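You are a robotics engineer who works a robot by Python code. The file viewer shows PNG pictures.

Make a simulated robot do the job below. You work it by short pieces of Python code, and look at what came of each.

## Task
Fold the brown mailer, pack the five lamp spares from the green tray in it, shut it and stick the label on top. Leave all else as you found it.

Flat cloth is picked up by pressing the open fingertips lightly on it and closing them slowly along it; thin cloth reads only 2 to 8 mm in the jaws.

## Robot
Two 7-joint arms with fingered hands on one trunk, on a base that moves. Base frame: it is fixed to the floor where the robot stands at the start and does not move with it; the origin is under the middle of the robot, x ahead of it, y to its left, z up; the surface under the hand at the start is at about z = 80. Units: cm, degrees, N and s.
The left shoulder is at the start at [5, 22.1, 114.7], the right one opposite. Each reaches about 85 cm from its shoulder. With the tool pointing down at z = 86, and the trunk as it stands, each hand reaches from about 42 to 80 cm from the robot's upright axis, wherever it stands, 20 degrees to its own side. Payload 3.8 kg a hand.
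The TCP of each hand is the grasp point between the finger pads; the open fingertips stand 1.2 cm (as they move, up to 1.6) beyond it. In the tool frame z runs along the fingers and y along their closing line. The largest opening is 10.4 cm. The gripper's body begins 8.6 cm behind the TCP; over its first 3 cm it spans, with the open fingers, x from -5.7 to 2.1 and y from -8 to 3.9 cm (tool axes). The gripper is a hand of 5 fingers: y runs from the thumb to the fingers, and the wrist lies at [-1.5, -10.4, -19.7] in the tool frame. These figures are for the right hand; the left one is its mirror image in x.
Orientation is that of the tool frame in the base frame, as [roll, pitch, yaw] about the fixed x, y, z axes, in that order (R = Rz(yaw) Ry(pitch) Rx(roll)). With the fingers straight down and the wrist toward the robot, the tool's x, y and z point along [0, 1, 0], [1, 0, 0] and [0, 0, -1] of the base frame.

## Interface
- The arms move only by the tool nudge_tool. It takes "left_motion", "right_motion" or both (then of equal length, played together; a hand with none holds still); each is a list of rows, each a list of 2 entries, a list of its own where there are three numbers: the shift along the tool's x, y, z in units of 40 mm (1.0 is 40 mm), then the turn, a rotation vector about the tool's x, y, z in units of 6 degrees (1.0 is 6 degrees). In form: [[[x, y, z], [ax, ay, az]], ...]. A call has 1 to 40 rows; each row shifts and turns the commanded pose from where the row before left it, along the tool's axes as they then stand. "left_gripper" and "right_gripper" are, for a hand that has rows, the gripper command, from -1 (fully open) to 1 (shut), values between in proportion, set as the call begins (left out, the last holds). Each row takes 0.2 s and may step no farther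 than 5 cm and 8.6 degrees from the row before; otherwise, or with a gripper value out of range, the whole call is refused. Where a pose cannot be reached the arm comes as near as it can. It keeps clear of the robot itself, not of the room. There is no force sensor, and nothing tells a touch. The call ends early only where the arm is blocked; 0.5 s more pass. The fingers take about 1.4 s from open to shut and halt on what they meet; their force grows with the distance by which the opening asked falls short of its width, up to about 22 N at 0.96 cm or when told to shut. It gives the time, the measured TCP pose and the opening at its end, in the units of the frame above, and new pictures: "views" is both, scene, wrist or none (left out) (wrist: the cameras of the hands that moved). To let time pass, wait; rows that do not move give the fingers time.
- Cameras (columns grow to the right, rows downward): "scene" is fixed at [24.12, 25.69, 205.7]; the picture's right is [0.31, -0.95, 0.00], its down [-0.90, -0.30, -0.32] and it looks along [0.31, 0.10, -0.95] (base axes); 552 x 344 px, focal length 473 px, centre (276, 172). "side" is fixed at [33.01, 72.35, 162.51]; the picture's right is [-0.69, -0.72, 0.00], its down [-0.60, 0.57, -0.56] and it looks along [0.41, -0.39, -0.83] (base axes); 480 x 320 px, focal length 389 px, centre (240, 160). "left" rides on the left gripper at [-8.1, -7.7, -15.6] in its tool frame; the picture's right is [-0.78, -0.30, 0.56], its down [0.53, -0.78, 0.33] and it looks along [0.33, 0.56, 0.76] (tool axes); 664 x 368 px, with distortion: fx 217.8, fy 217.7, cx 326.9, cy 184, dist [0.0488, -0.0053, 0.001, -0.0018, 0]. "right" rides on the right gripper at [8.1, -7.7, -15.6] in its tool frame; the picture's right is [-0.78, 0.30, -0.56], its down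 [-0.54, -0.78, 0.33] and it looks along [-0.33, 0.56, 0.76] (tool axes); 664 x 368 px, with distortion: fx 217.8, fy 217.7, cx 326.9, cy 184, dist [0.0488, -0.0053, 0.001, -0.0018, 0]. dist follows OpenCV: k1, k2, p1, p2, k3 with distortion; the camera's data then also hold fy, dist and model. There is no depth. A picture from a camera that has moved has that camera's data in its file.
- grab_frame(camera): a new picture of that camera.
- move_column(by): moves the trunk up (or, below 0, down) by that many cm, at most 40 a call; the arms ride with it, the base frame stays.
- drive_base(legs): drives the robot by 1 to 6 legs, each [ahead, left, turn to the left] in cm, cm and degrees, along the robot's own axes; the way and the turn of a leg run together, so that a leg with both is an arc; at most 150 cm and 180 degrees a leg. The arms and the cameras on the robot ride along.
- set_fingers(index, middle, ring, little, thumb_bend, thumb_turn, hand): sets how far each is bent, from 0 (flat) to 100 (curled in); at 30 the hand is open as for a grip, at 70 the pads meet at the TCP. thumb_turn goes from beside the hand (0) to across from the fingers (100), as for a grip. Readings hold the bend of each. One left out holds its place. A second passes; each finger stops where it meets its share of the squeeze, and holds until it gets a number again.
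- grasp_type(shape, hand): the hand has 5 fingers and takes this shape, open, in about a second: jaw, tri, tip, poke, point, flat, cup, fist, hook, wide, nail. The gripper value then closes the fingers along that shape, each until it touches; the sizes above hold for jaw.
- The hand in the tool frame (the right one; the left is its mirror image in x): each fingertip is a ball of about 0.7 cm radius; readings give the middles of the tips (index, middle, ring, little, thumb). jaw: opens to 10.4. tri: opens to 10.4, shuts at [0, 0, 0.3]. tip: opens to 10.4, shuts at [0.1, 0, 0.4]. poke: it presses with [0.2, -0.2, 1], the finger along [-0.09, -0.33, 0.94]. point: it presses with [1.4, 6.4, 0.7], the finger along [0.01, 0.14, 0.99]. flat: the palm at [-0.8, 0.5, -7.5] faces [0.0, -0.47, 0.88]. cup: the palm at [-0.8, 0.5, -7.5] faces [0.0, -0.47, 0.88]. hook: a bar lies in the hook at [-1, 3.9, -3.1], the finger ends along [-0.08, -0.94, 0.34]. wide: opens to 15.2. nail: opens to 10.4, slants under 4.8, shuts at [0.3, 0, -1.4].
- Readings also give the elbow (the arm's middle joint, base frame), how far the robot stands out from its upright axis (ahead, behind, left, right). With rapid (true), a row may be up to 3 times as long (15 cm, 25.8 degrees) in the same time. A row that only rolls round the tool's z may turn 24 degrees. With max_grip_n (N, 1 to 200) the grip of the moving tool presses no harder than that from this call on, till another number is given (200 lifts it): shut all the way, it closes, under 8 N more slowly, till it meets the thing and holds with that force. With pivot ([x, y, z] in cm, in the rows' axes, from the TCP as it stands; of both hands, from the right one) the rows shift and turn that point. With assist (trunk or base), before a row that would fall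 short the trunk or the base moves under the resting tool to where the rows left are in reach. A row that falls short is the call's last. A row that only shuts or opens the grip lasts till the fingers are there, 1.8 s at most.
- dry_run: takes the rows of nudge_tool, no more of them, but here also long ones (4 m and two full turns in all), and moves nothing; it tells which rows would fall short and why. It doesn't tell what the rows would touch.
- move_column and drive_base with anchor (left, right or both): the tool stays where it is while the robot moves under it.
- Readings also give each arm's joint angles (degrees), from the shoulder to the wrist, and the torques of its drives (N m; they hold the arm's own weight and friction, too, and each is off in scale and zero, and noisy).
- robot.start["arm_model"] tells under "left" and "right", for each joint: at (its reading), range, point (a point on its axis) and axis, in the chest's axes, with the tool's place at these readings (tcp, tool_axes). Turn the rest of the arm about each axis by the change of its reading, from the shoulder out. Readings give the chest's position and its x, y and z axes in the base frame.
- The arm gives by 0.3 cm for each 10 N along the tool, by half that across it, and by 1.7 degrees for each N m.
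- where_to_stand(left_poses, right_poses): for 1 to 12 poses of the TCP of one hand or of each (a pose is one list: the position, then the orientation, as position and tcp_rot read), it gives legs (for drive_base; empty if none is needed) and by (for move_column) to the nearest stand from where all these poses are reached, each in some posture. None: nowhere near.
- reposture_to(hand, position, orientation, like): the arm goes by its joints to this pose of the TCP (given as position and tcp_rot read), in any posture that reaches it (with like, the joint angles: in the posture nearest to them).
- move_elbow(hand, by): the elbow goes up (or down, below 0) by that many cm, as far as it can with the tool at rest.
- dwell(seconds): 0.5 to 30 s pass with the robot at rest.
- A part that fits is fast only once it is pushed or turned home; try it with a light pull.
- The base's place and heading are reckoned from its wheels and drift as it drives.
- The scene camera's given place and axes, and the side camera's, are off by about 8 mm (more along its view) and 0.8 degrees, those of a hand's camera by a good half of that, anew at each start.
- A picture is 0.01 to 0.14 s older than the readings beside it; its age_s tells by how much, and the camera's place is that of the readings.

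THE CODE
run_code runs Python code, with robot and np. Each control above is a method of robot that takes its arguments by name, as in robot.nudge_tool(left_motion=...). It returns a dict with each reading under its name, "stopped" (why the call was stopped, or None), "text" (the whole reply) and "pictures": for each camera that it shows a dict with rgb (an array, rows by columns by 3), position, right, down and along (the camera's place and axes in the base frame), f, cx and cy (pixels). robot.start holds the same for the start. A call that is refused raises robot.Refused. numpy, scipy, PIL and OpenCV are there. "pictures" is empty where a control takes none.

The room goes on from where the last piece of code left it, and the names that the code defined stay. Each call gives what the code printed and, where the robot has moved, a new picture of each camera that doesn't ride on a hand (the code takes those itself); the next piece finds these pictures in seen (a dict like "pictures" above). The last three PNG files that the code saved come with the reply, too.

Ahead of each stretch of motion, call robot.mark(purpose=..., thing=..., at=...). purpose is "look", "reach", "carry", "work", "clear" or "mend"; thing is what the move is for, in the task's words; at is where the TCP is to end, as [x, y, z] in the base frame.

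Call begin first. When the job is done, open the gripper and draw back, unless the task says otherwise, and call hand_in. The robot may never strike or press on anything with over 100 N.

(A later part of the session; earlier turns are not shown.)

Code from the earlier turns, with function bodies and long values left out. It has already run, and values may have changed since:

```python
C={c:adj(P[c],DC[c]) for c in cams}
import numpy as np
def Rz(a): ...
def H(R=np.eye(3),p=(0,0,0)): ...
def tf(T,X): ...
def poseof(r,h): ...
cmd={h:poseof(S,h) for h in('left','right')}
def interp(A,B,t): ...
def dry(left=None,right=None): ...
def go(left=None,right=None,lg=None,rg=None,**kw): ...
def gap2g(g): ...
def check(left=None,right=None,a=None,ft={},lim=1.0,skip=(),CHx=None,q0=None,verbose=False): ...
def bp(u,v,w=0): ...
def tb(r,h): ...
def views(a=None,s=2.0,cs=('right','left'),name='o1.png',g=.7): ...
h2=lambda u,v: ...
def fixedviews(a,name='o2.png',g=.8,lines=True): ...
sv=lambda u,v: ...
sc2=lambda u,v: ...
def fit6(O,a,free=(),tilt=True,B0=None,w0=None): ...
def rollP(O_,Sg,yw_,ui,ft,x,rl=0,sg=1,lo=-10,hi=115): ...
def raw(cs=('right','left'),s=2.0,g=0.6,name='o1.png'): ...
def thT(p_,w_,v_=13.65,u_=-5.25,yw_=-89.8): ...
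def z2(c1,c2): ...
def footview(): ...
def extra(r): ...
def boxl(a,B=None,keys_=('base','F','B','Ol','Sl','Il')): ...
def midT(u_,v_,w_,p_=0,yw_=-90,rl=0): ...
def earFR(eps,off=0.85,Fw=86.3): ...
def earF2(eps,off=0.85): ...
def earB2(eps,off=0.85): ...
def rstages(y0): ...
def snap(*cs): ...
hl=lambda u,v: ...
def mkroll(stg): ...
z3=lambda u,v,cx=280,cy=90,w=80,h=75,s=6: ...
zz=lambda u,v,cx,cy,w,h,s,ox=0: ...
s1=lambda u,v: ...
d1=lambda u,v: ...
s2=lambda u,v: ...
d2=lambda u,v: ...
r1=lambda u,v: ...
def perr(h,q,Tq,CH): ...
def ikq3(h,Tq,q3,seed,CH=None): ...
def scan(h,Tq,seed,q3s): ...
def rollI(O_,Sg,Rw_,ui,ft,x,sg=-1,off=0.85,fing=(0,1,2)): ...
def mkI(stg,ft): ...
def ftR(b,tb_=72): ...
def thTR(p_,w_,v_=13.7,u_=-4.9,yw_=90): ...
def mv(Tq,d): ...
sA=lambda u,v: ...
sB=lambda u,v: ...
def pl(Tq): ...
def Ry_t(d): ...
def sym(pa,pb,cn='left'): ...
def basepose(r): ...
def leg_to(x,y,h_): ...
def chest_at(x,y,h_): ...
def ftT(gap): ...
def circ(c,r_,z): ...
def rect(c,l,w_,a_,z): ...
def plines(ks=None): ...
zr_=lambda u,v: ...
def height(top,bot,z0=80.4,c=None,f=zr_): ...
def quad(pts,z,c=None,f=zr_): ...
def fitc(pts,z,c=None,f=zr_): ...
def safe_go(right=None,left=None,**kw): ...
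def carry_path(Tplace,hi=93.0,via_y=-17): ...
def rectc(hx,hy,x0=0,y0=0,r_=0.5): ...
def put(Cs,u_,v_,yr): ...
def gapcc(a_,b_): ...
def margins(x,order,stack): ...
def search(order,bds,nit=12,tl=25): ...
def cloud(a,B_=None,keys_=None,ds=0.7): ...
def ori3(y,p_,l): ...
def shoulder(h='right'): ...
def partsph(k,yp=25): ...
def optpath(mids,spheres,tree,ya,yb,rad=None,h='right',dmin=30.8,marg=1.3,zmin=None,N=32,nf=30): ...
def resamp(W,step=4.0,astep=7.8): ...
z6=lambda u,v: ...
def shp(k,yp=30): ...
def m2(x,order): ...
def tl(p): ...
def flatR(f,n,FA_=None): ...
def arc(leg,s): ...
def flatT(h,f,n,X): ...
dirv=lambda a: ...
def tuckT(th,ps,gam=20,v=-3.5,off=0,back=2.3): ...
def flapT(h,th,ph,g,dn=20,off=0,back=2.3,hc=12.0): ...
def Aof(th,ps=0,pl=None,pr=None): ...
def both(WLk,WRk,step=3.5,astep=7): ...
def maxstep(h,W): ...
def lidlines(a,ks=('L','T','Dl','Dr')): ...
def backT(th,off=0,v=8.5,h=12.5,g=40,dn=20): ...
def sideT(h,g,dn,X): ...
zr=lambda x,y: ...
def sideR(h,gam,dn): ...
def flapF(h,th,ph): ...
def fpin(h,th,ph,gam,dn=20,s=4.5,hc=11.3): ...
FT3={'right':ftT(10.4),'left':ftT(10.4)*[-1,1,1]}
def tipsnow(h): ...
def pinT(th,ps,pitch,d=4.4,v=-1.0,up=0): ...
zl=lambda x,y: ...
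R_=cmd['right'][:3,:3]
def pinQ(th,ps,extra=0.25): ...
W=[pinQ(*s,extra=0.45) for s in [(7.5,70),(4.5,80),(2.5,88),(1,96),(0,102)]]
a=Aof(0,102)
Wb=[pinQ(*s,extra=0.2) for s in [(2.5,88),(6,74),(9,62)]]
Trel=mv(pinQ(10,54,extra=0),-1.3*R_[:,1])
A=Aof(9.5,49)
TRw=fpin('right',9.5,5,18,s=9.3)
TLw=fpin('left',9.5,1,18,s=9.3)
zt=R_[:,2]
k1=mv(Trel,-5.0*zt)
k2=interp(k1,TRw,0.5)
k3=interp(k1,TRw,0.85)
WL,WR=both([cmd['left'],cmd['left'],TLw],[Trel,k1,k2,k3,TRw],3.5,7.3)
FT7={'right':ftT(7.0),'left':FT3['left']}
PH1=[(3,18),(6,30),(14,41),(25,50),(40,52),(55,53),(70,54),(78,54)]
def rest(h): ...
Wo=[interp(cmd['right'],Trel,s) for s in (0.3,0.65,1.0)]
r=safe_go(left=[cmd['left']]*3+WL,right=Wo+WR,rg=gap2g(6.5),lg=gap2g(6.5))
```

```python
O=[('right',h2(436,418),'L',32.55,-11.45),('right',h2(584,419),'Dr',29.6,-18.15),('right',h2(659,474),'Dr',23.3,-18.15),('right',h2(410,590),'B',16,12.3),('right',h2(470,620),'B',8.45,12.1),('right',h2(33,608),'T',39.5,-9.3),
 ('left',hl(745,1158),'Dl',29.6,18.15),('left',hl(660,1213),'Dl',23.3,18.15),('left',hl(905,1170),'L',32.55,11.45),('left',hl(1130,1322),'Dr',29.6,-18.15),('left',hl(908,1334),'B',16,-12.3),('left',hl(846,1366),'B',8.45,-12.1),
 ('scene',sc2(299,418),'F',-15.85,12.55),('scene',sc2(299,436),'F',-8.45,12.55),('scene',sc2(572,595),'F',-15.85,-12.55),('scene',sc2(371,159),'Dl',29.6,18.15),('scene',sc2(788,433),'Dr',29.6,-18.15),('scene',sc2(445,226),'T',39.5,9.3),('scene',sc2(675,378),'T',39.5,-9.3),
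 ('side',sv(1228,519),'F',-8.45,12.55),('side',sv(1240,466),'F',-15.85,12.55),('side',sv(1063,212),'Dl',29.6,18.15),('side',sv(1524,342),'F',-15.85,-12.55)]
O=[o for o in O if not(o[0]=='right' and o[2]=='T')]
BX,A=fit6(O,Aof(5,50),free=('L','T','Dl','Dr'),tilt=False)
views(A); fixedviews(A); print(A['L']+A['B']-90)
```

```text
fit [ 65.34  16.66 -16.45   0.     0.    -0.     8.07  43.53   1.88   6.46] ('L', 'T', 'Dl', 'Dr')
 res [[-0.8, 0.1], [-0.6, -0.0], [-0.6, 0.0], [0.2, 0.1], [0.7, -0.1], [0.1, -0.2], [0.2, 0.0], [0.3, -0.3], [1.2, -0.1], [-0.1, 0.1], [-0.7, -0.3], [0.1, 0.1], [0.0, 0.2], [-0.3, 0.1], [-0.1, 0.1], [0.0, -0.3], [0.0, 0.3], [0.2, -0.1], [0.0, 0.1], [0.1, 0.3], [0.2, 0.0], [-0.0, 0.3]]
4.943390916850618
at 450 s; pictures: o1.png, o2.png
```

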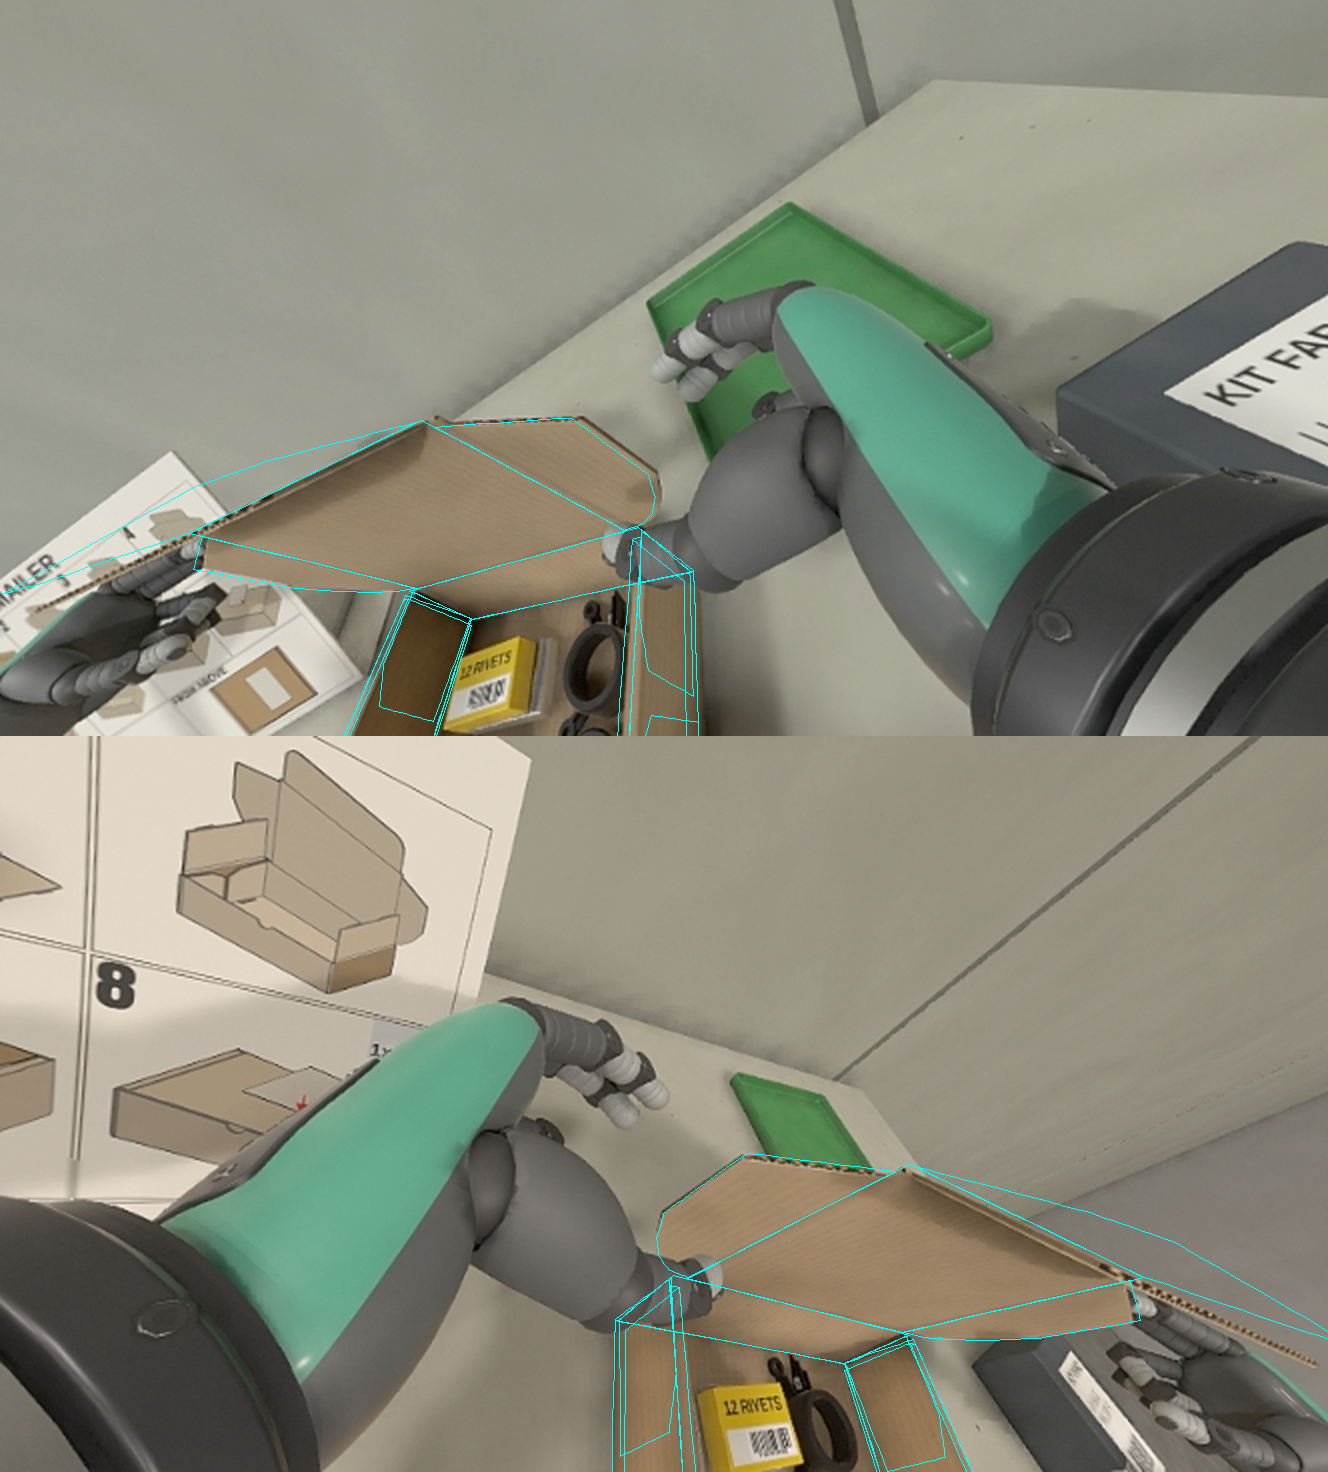

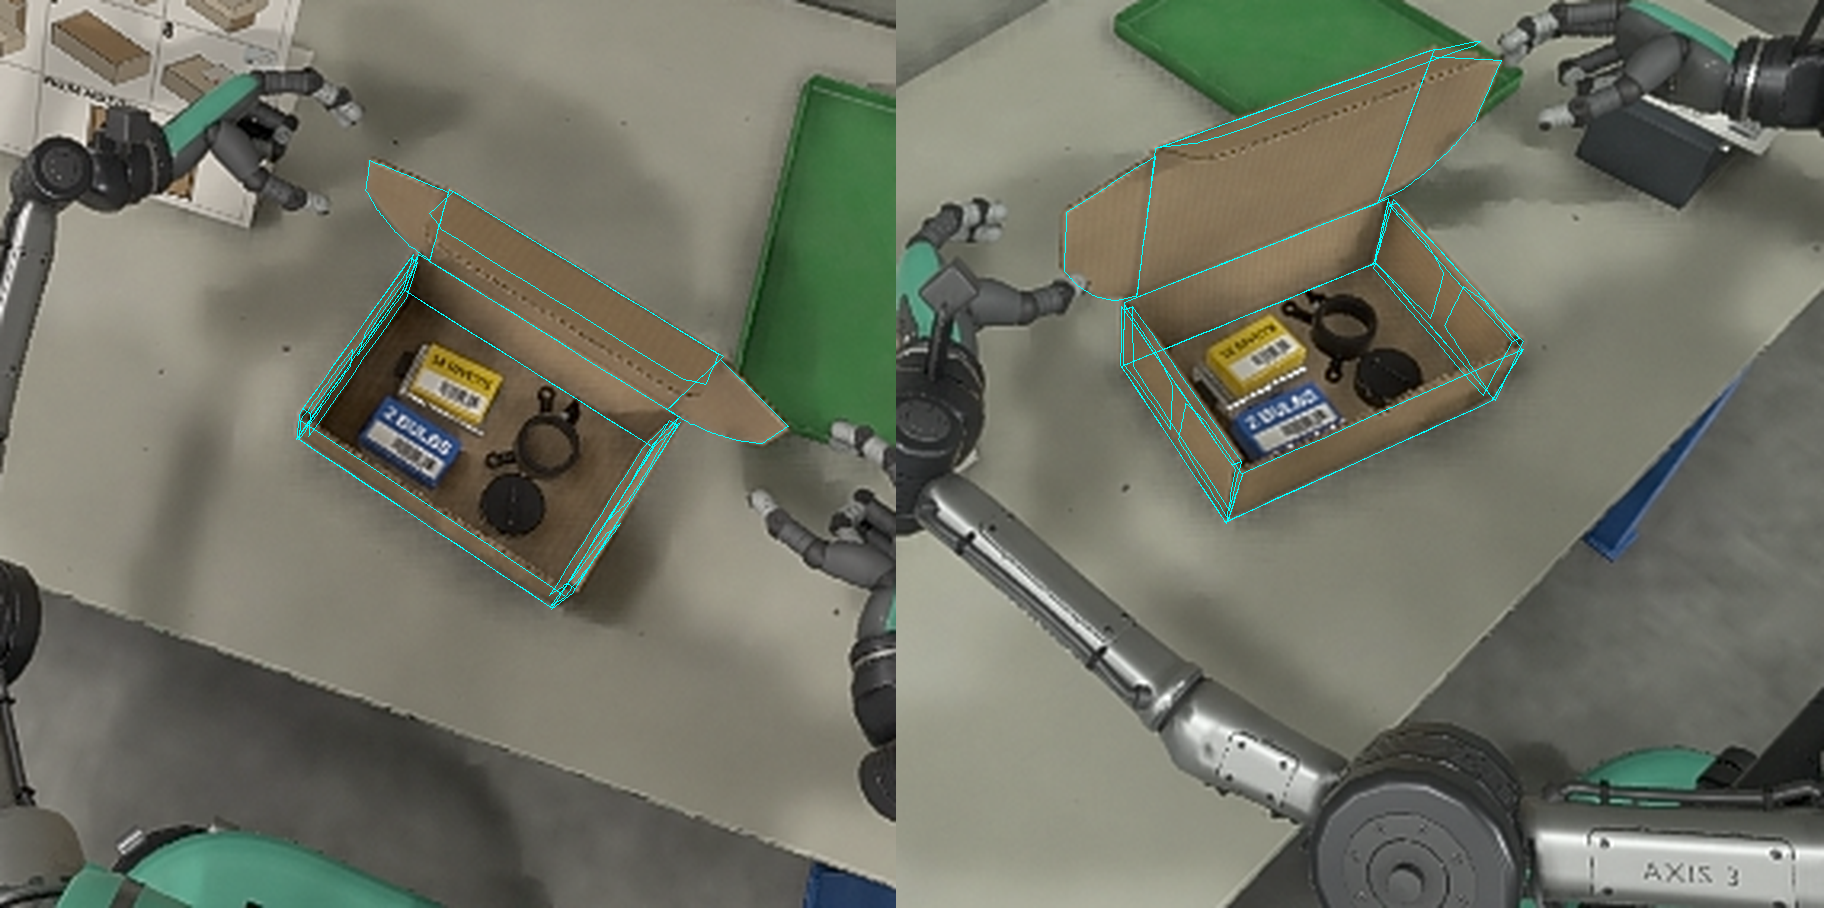

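```python
A['T']=58
eo_=np.array([0.2,-0.03,-0.1])
TL=mv(fpin('left',5,1.5,20,s=4.6),eo_); TR=mv(fpin('right',5,6,20,s=4.6),eo_)
ss=(0.35,0.7,1.0)
robot.mark(purpose='reach',thing='dust flaps of the mailer lid',at=[round(float(v),1) for v in TR[:3,3]])
r=safe_go(left=[interp(cmd['left'],TL,s) for s in ss],right=[interp(cmd['right'],TR,s) for s in ss],lg=gap2g(3.0),rg=gap2g(3.0))
print(r['right_fingertips'],r['left_fingertips'])
r=go(left=[TL],right=[TR],lg=1,rg=1)
snap('right','left','scene','side'); views(A)
print(r['right_fingertips'],r['left_fingertips'],tb(r,'right'),tb(r,'left'))
```

```text
>> None ["left joints allow a turn about the tool's z of: [40.0, -80.0]", "right joints allow a turn about the tool's z of: [110.0, -40.0]"]
left [77.34, 30.12, 99.02] [-179.5, 69.9, 94.1] off [-0.17  0.02  0.03] 0.2 gap 3.33 q [56, 41, -29, 63, 108, -49, 16]
right [67.71, -1.19, 98.92] [-179.7, -69.9, 53.6] off [-0.22 -0.13 -0.04] 0.4 gap 3.18 q [65, 54, -69, 114, 6, -40, 146]
[[0.93, 2.01, 0.35], [-0.9, 2.14, 0.26], [-2.49, -0.7, -5.65], [-3.68, -0.8, -6.26], [0.06, -2.31, 0.21]] [[-0.76, 2.09, 0.34], [0.92, 2.09, 0.25], [2.5, -0.7, -5.6], [3.62, -0.76, -6.22], [-0.01, -2.07, 0.2]]
>> None ["left joints allow a turn about the tool's z of: [40.0, -80.0]", "right joints allow a turn about the tool's z of: [110.0, -40.0]"]
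left [77.32, 30.09, 99.06] [-179.4, 70.0, 94.2] off [-0.19 -0.01  0.07] 0.2 gap 0.01 q [56, 41, -29, 63, 108, -49, 16]
right [67.72, -1.05, 98.87] [-179.7, -69.9, 53.6] off [-0.21  0.01 -0.09] 0.4 gap 0.02 q [65, 54, -69, 114, 6, -40, 146]
[[1.06, 0.04, 0.33], [-0.78, 0.44, 0.37], [-2.56, -0.72, -5.73], [-3.64, -0.87, -6.43], [-0.02, -1.01, 0.32]] [[-0.8, 0.2, 0.41], [0.87, 0.56, 0.33], [2.51, -0.62, -5.74], [3.55, -0.83, -6.25], [0.03, -0.92, 0.2]] [[  7.56 -15.69  19.55]
 [  7.74 -16.38  17.81]
 [  4.51 -21.96  18.24]
 [  4.02 -22.88  17.46]
 [  6.45 -15.69  18.54]] [[ 8.1  15.73 19.47]
 [ 8.21 16.45 17.93]
 [ 4.95 21.93 18.47]
 [ 4.47 22.64 17.66]
 [ 6.88 15.79 18.77]]
at 453 s; pictures: scene, side, o1.png
```

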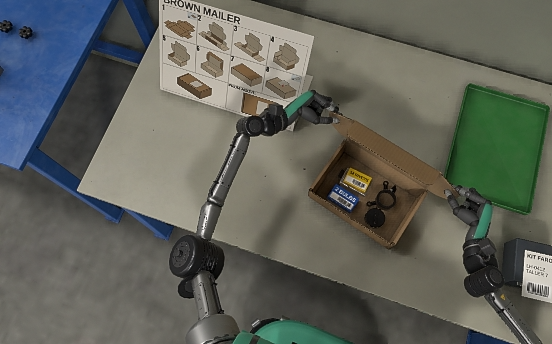

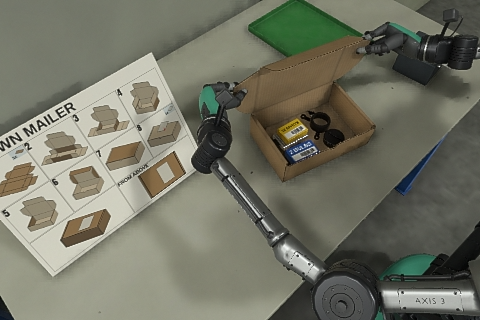

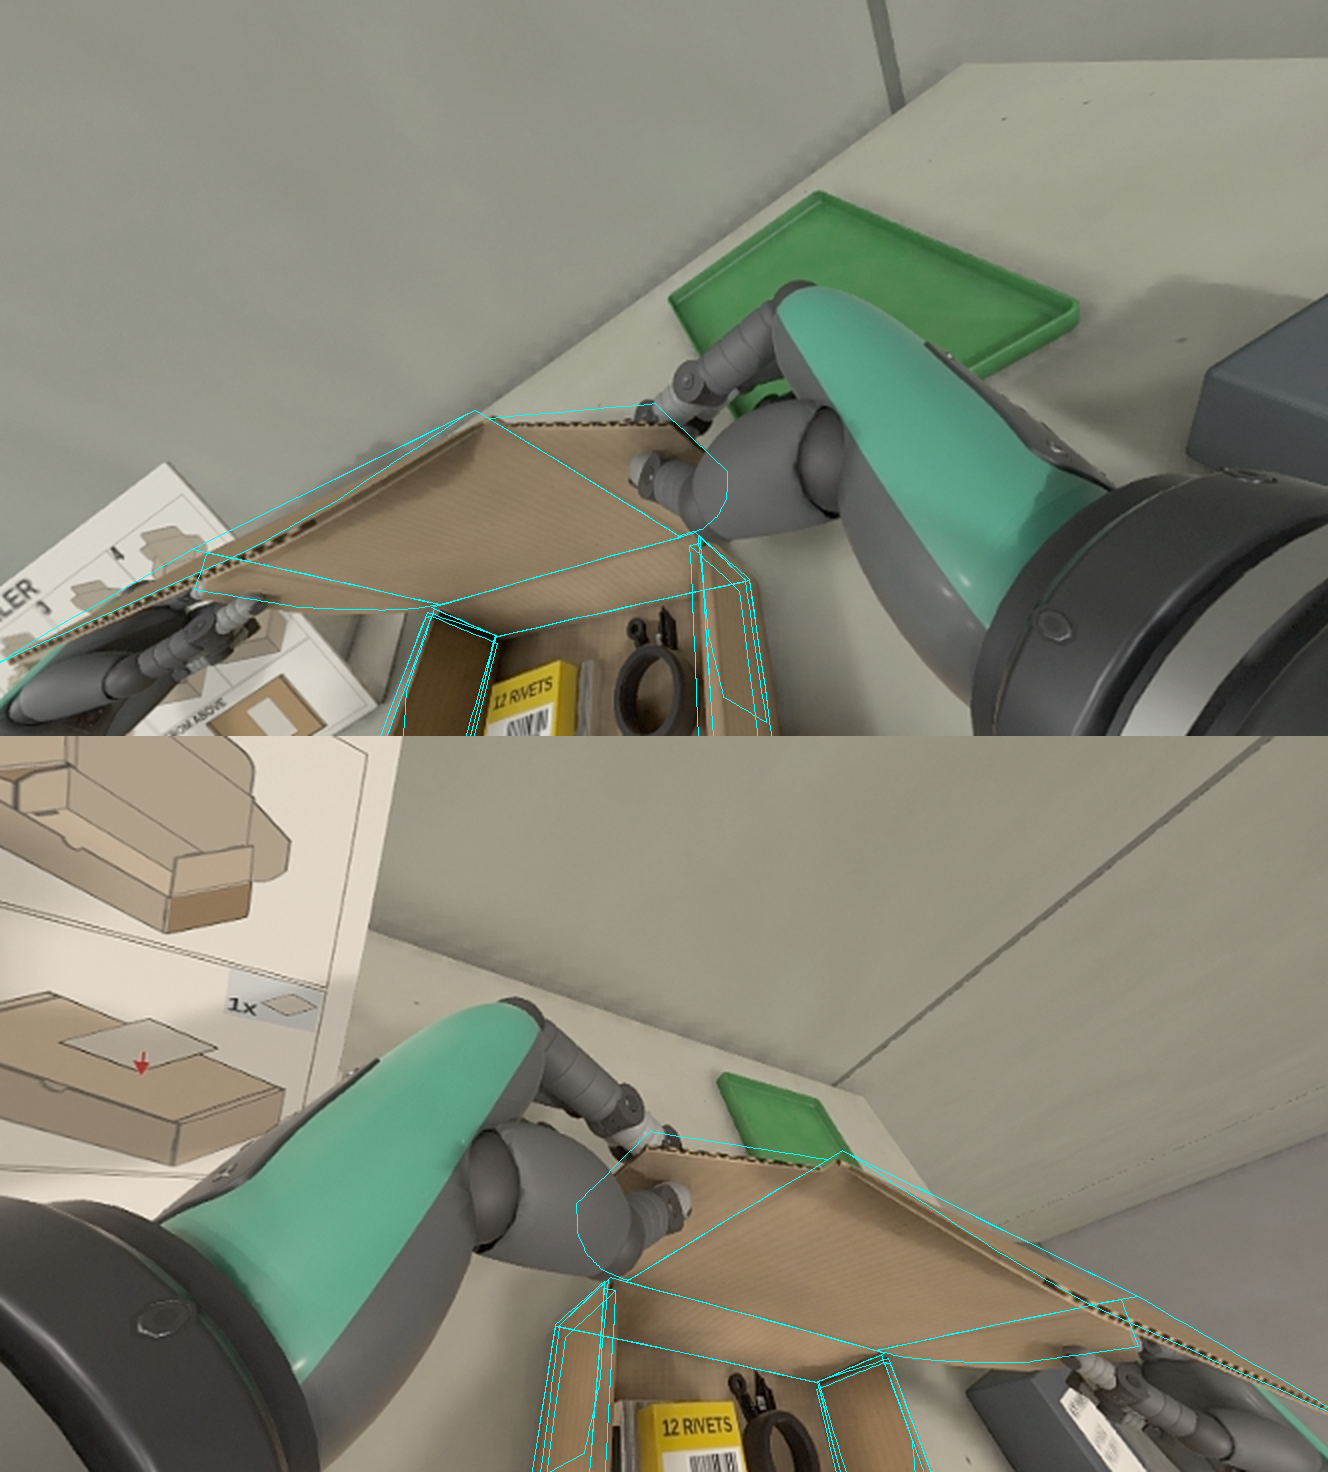

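```python
PPf={'right':np.array([0.06,-0.39,0.33]),'left':np.array([0,-0.27,0.29])}
EO={h:cmd[h][:3,3]-poseof(r,h)[:3,3] for h in ('left','right')}
BX0=BX.copy(); ph0={'right':7,'left':2}
def yawed(dy,dx=0):
    return H(Rz(dy)@BX0[:3,:3],BX0[:3,3]+[dx,0,0])
def fp(h,th,ph,gam,dy=0,dn=20,s=4.45,hc=11.2,extra=0.0,corr=(0,0,0)):
    global BX
    keep=BX; BX=yawed(dy); o,eh,ef,eo=flapF(h,th,ph); R_=sideR(h,gam,dn)
    Tq=H(R_,tf(BX,o+hc*eh+s*ef+np.array(corr)-[0,0,extra])-R_@PPf[h]+EO[h]); BX=keep; return Tq
for h in ('left','right'): print(h,np.round(BX[:3,:3].T@(cmd[h][:3,3]-fp(h,6.5,ph0[h],20)[:3,3]),2))
S1=[(6.5,8,27,0),(6.5,11,34,0),(7,16,41,0),(7,23,47,0),(7.5,33,51,0.5),(8,45,52,2)]
S2=[(8,55,53,4.5),(8.5,64,53,7.5),(9,72,53,10),(9,79,53,11.5)]
W1={h:[fp(h,*s,extra=0.08) for s in S1] for h in ('left','right')}; W2={h:[fp(h,*s,extra=0.1) for s in S2] for h in ('left','right')}
print(maxstep('left',W1['left']+W2['left']),maxstep('right',W1['right']+W2['right']))
print(dry(left=W1['left']+W2['left'],right=W1['right']+W2['right'])[:40])
robot.mark(purpose='work',thing='fold the dust flaps of the mailer lid in',at=[round(float(v),1) for v in W2['right'][-1][:3,3]])
r=safe_go(left=W1['left'],right=W1['right'])
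snap('right','left','scene','side'); BX=yawed(2); a=Aof(8,58,45,45); views(a); fixedviews(a)
print(r['right_fingertips'],r['left_fingertips'])
```

```text
left [0.09 0.03 0.11]
right [-0.01  0.    0.01]
(np.float64(1.3), np.float64(7.0)) (np.float64(0.8), np.float64(7.0))
every row is in reach
left fingertips at
>> None ["left joints allow a turn about the tool's z of: [360.0, -140.0]", "right joints allow a turn about the tool's z of: [100.0, -210.0]"]
left [73.4, 30.32, 98.6] [179.2, 70.4, 126.8] off [0.13 0.18 0.26] 0.5 gap 0.01 q [31, 51, -24, 106, 25, -33, 109]
right [65.73, 0.77, 98.45] [179.3, -70.1, 23.9] off [-0.08 -0.21 -0.01] 0.4 gap 0.02 q [58, 33, -68, 115, -14, -88, 155]
[[0.88, 0.11, 0.4], [-0.88, 0.46, 0.43], [-2.63, -0.53, -6.64], [-3.7, -0.57, -7.08], [-0.17, -0.93, 0.22]] [[-0.79, 0.1, 0.48], [1.07, 0.52, 0.38], [2.48, -0.34, -6.48], [3.67, -0.62, -6.97], [0.12, -0.98, 0.21]]
at 454 s; pictures: scene, side, o1.png, o2.png
```

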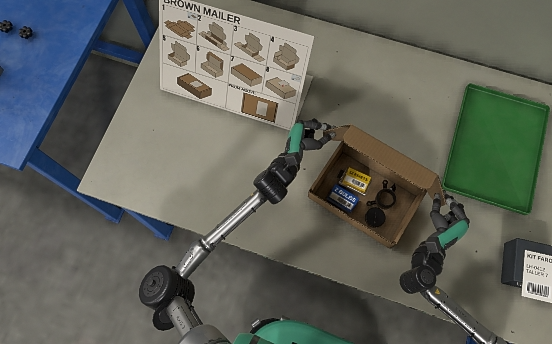

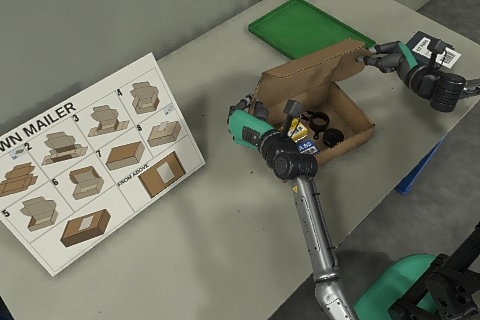

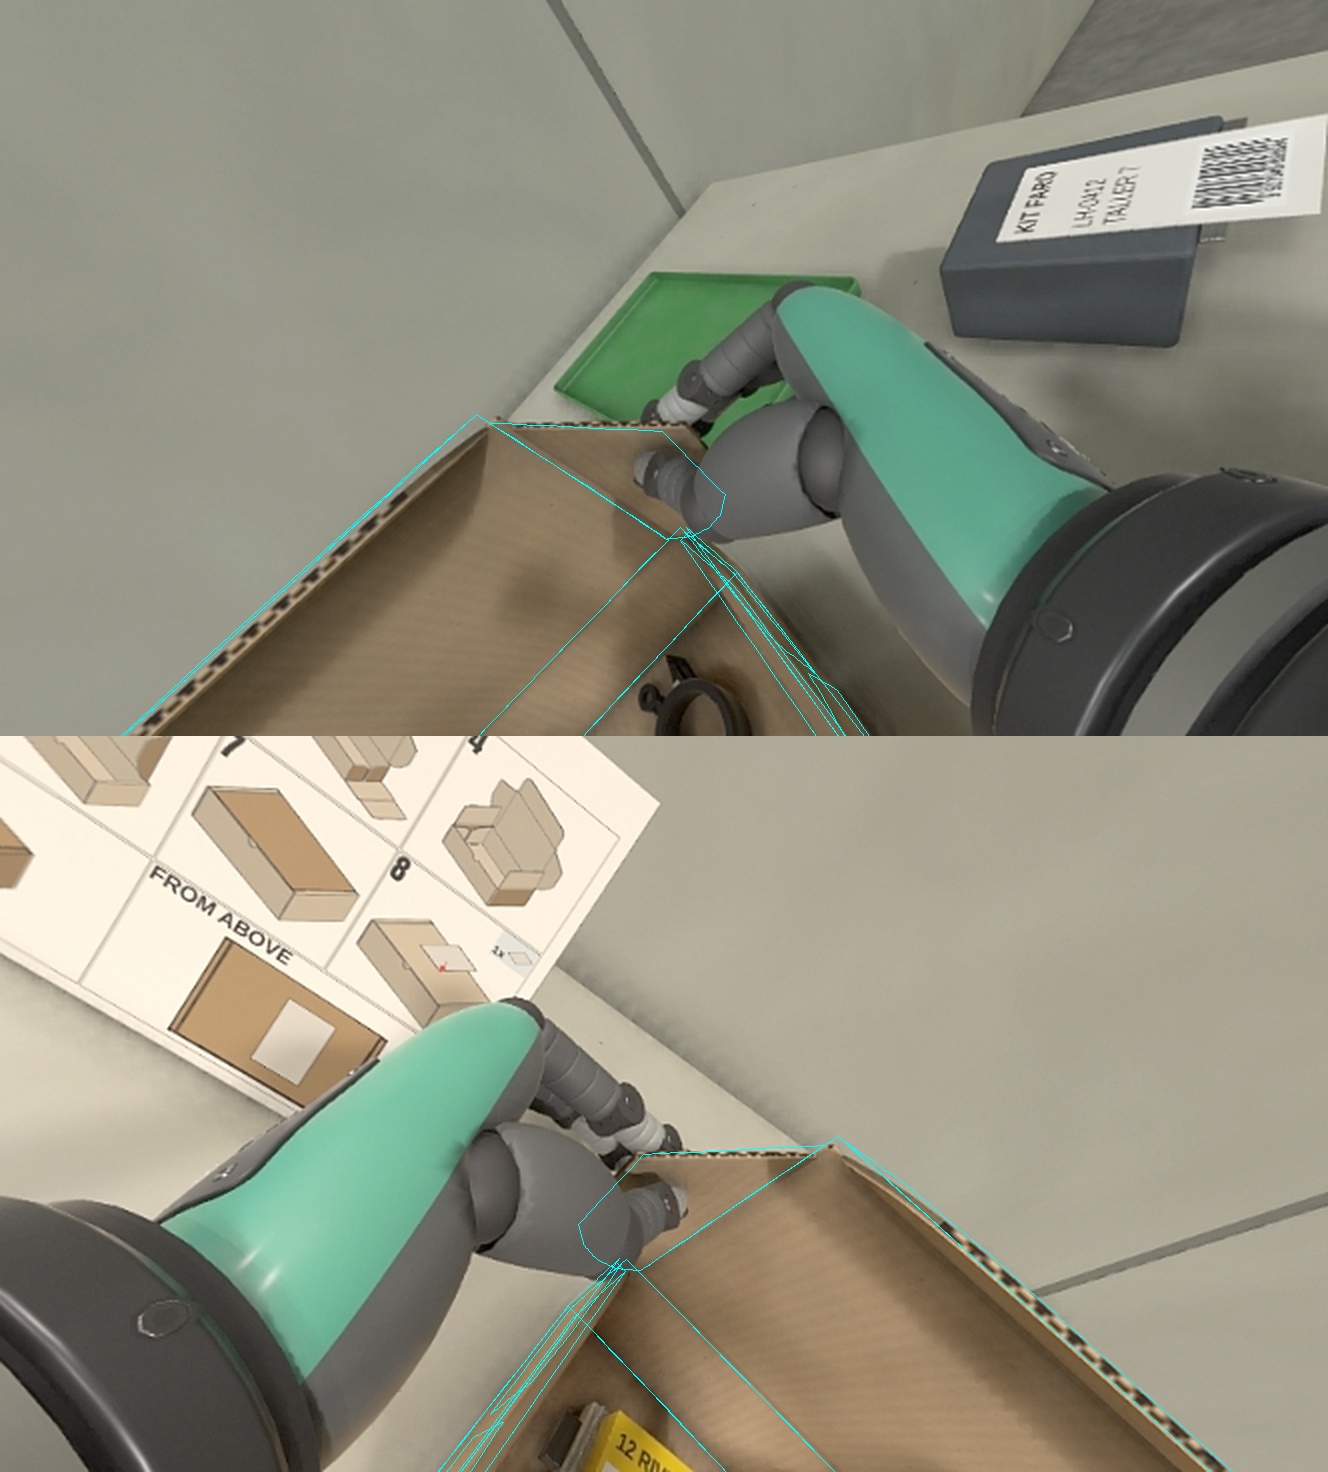

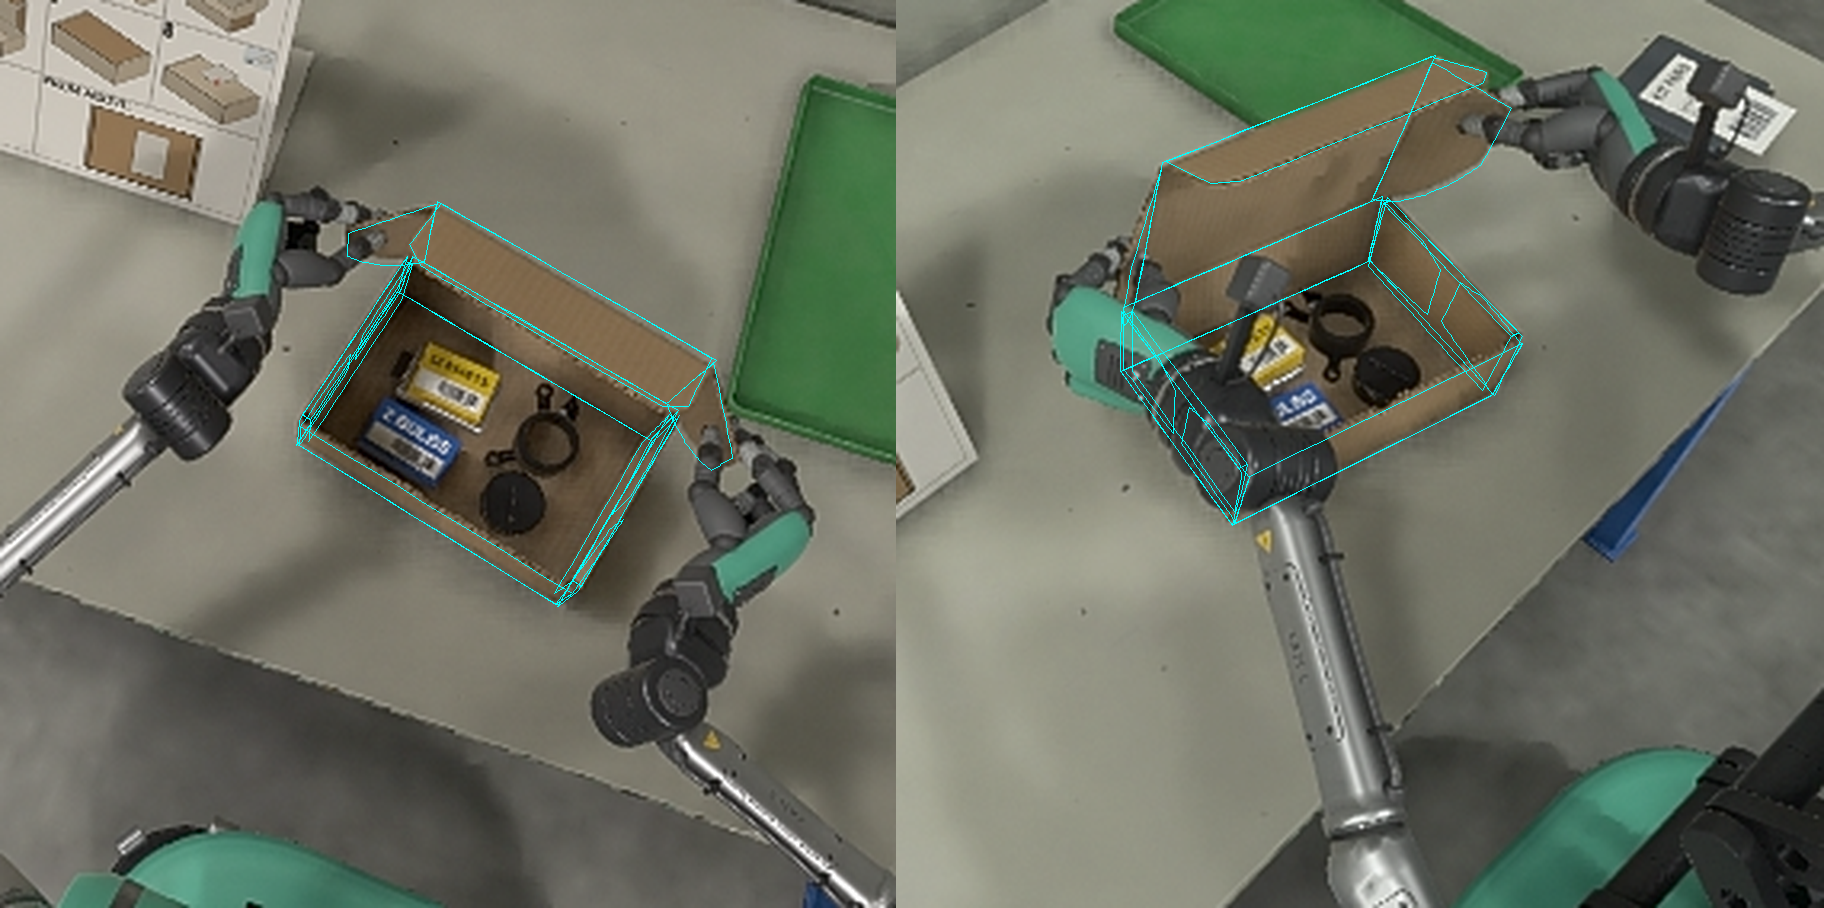

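```python
cDispR2=dict(C['right']); cCardL2=dict(C['left'])
S2=[(7.5,56,53,4),(7.5,66,53,6.5),(7.5,74,53,9),(7.5,81,53,11),(7.5,85,53,12)]
W2={h:[fp(h,*s,extra=0.1) for s in S2] for h in ('left','right')}
r=safe_go(left=W2['left'],right=W2['right'])
snap('right','left','scene','side'); BX=yawed(12); a=Aof(9,58,79,79); views(a); fixedviews(a)
print(r['right_fingertips'],r['left_fingertips'],tb(r,'right'),tb(r,'left'))
```

```text
>> None ["left joints allow a turn about the tool's z of: [340.0, -120.0]", "right joints allow a turn about the tool's z of: [110.0, -220.0]"]
left [69.37, 29.53, 98.4] [179.2, 70.2, 139.5] off [-0.04  0.91  0.21] 1.7 gap 0.01 q [21, 42, -18, 119, 1, -51, 123]
right [67.45, 3.0, 98.36] [178.3, -70.2, 32.0] off [-0.1  -1.1   0.05] 2.2 gap 0.02 q [59, 33, -68, 112, -12, -79, 153]
[[0.77, 0.32, 0.44], [-0.64, 0.47, 0.23], [-2.63, -0.53, -6.64], [-3.7, -0.48, -7.16], [0.12, -1.0, 0.28]] [[-0.94, 0.46, 0.44], [0.97, 0.39, 0.26], [2.48, -0.34, -6.48], [3.67, -0.62, -6.97], [-0.13, -0.92, 0.15]] [[  3.9  -13.33  18.74]
 [  3.44 -13.84  17.48]
 [ -3.   -17.1   17.93]
 [ -3.66 -17.63  17.1 ]
 [  2.84 -12.46  18.17]] [[ 3.88 13.1  18.94]
 [ 3.18 13.52 17.2 ]
 [-2.84 16.88 18.06]
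 [-3.7  17.15 17.1 ]
 [ 2.64 12.29 18.27]]
at 456 s; pictures: scene, side, o1.png, o2.png
```

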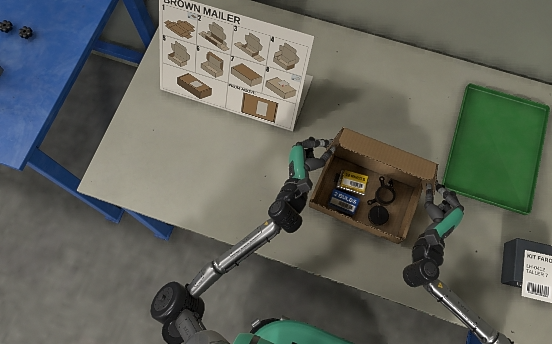

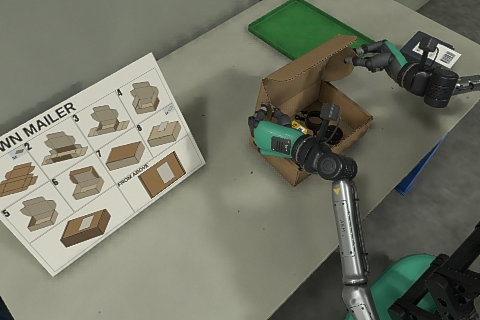

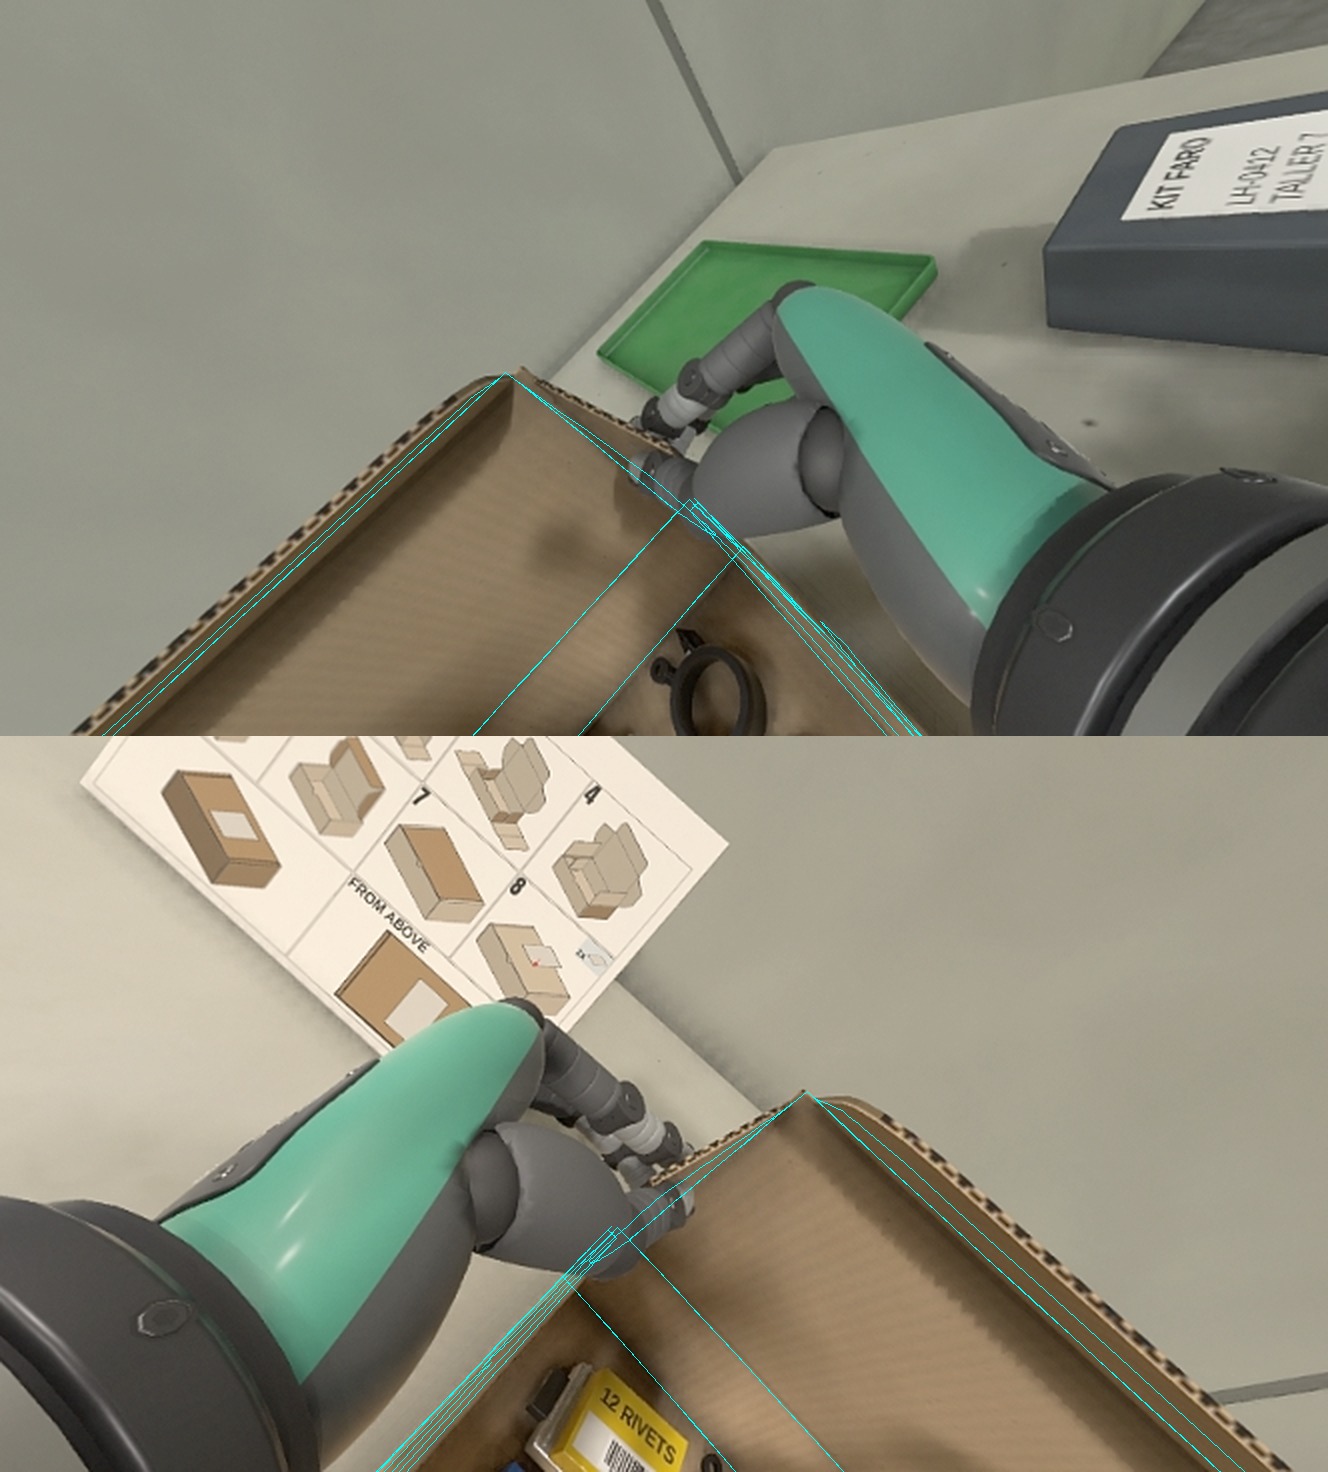

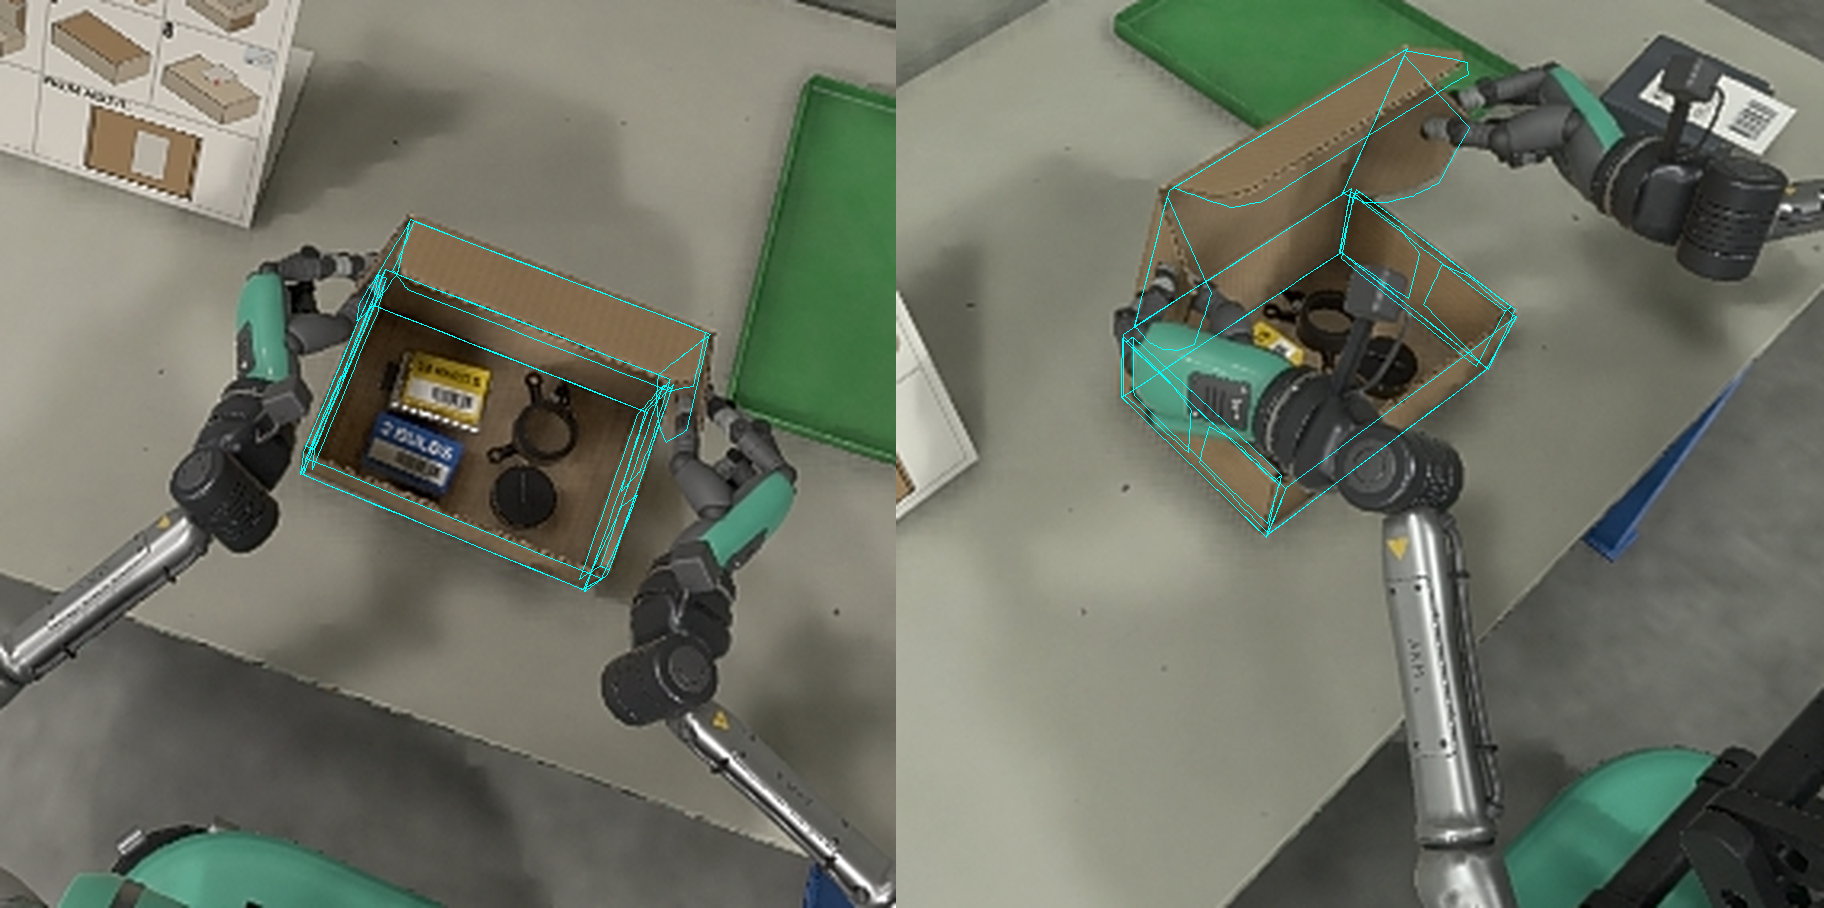

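```python
BX0=BX.copy()
r=robot.set_fingers(thumb_bend=45,hand='right'); r=robot.set_fingers(thumb_bend=45,hand='left'); last=r
print(r['right_fingertips'],r['left_fingertips'],r['right_bend'],r['left_bend']); print(tb(r,'right'),tb(r,'left'))
for h in ('left','right'): print(h,np.round(poseof(r,h)[:3,3]-cmd[h][:3,3],2))
snap('right','left','scene','side'); a=Aof(8,53,75,75); views(a); fixedviews(a)
```

```text
[[0.85, 0.7, 0.53], [-0.64, 0.47, 0.23], [-2.63, -0.53, -6.64], [-3.7, -0.48, -7.16], [-0.33, -3.93, 0.32]] [[-1.05, 0.23, 0.34], [0.72, 0.36, 0.32], [2.48, -0.34, -6.48], [3.54, -0.61, -7.04], [0.35, -3.85, 0.24]] [66.0, 71.0, 100.0, 100.0, 54.0, 100.0] [68.0, 71.0, 100.0, 100.0, 53.0, 100.0]
[[  4.21 -12.72  18.87]
 [  3.44 -13.01  17.57]
 [ -2.9  -16.43  18.05]
 [ -3.56 -16.98  17.22]
 [  0.99  -9.36  17.8 ]] [[ 3.8  12.19 18.94]
 [ 3.38 12.67 17.28]
 [-2.63 16.31 17.96]
 [-3.51 16.63 17.15]
 [ 0.89  9.27 17.66]]
left [-0.    0.17  0.08]
right [-0.04 -0.28  0.14]
at 458 s; pictures: scene, side, o1.png, o2.png
```

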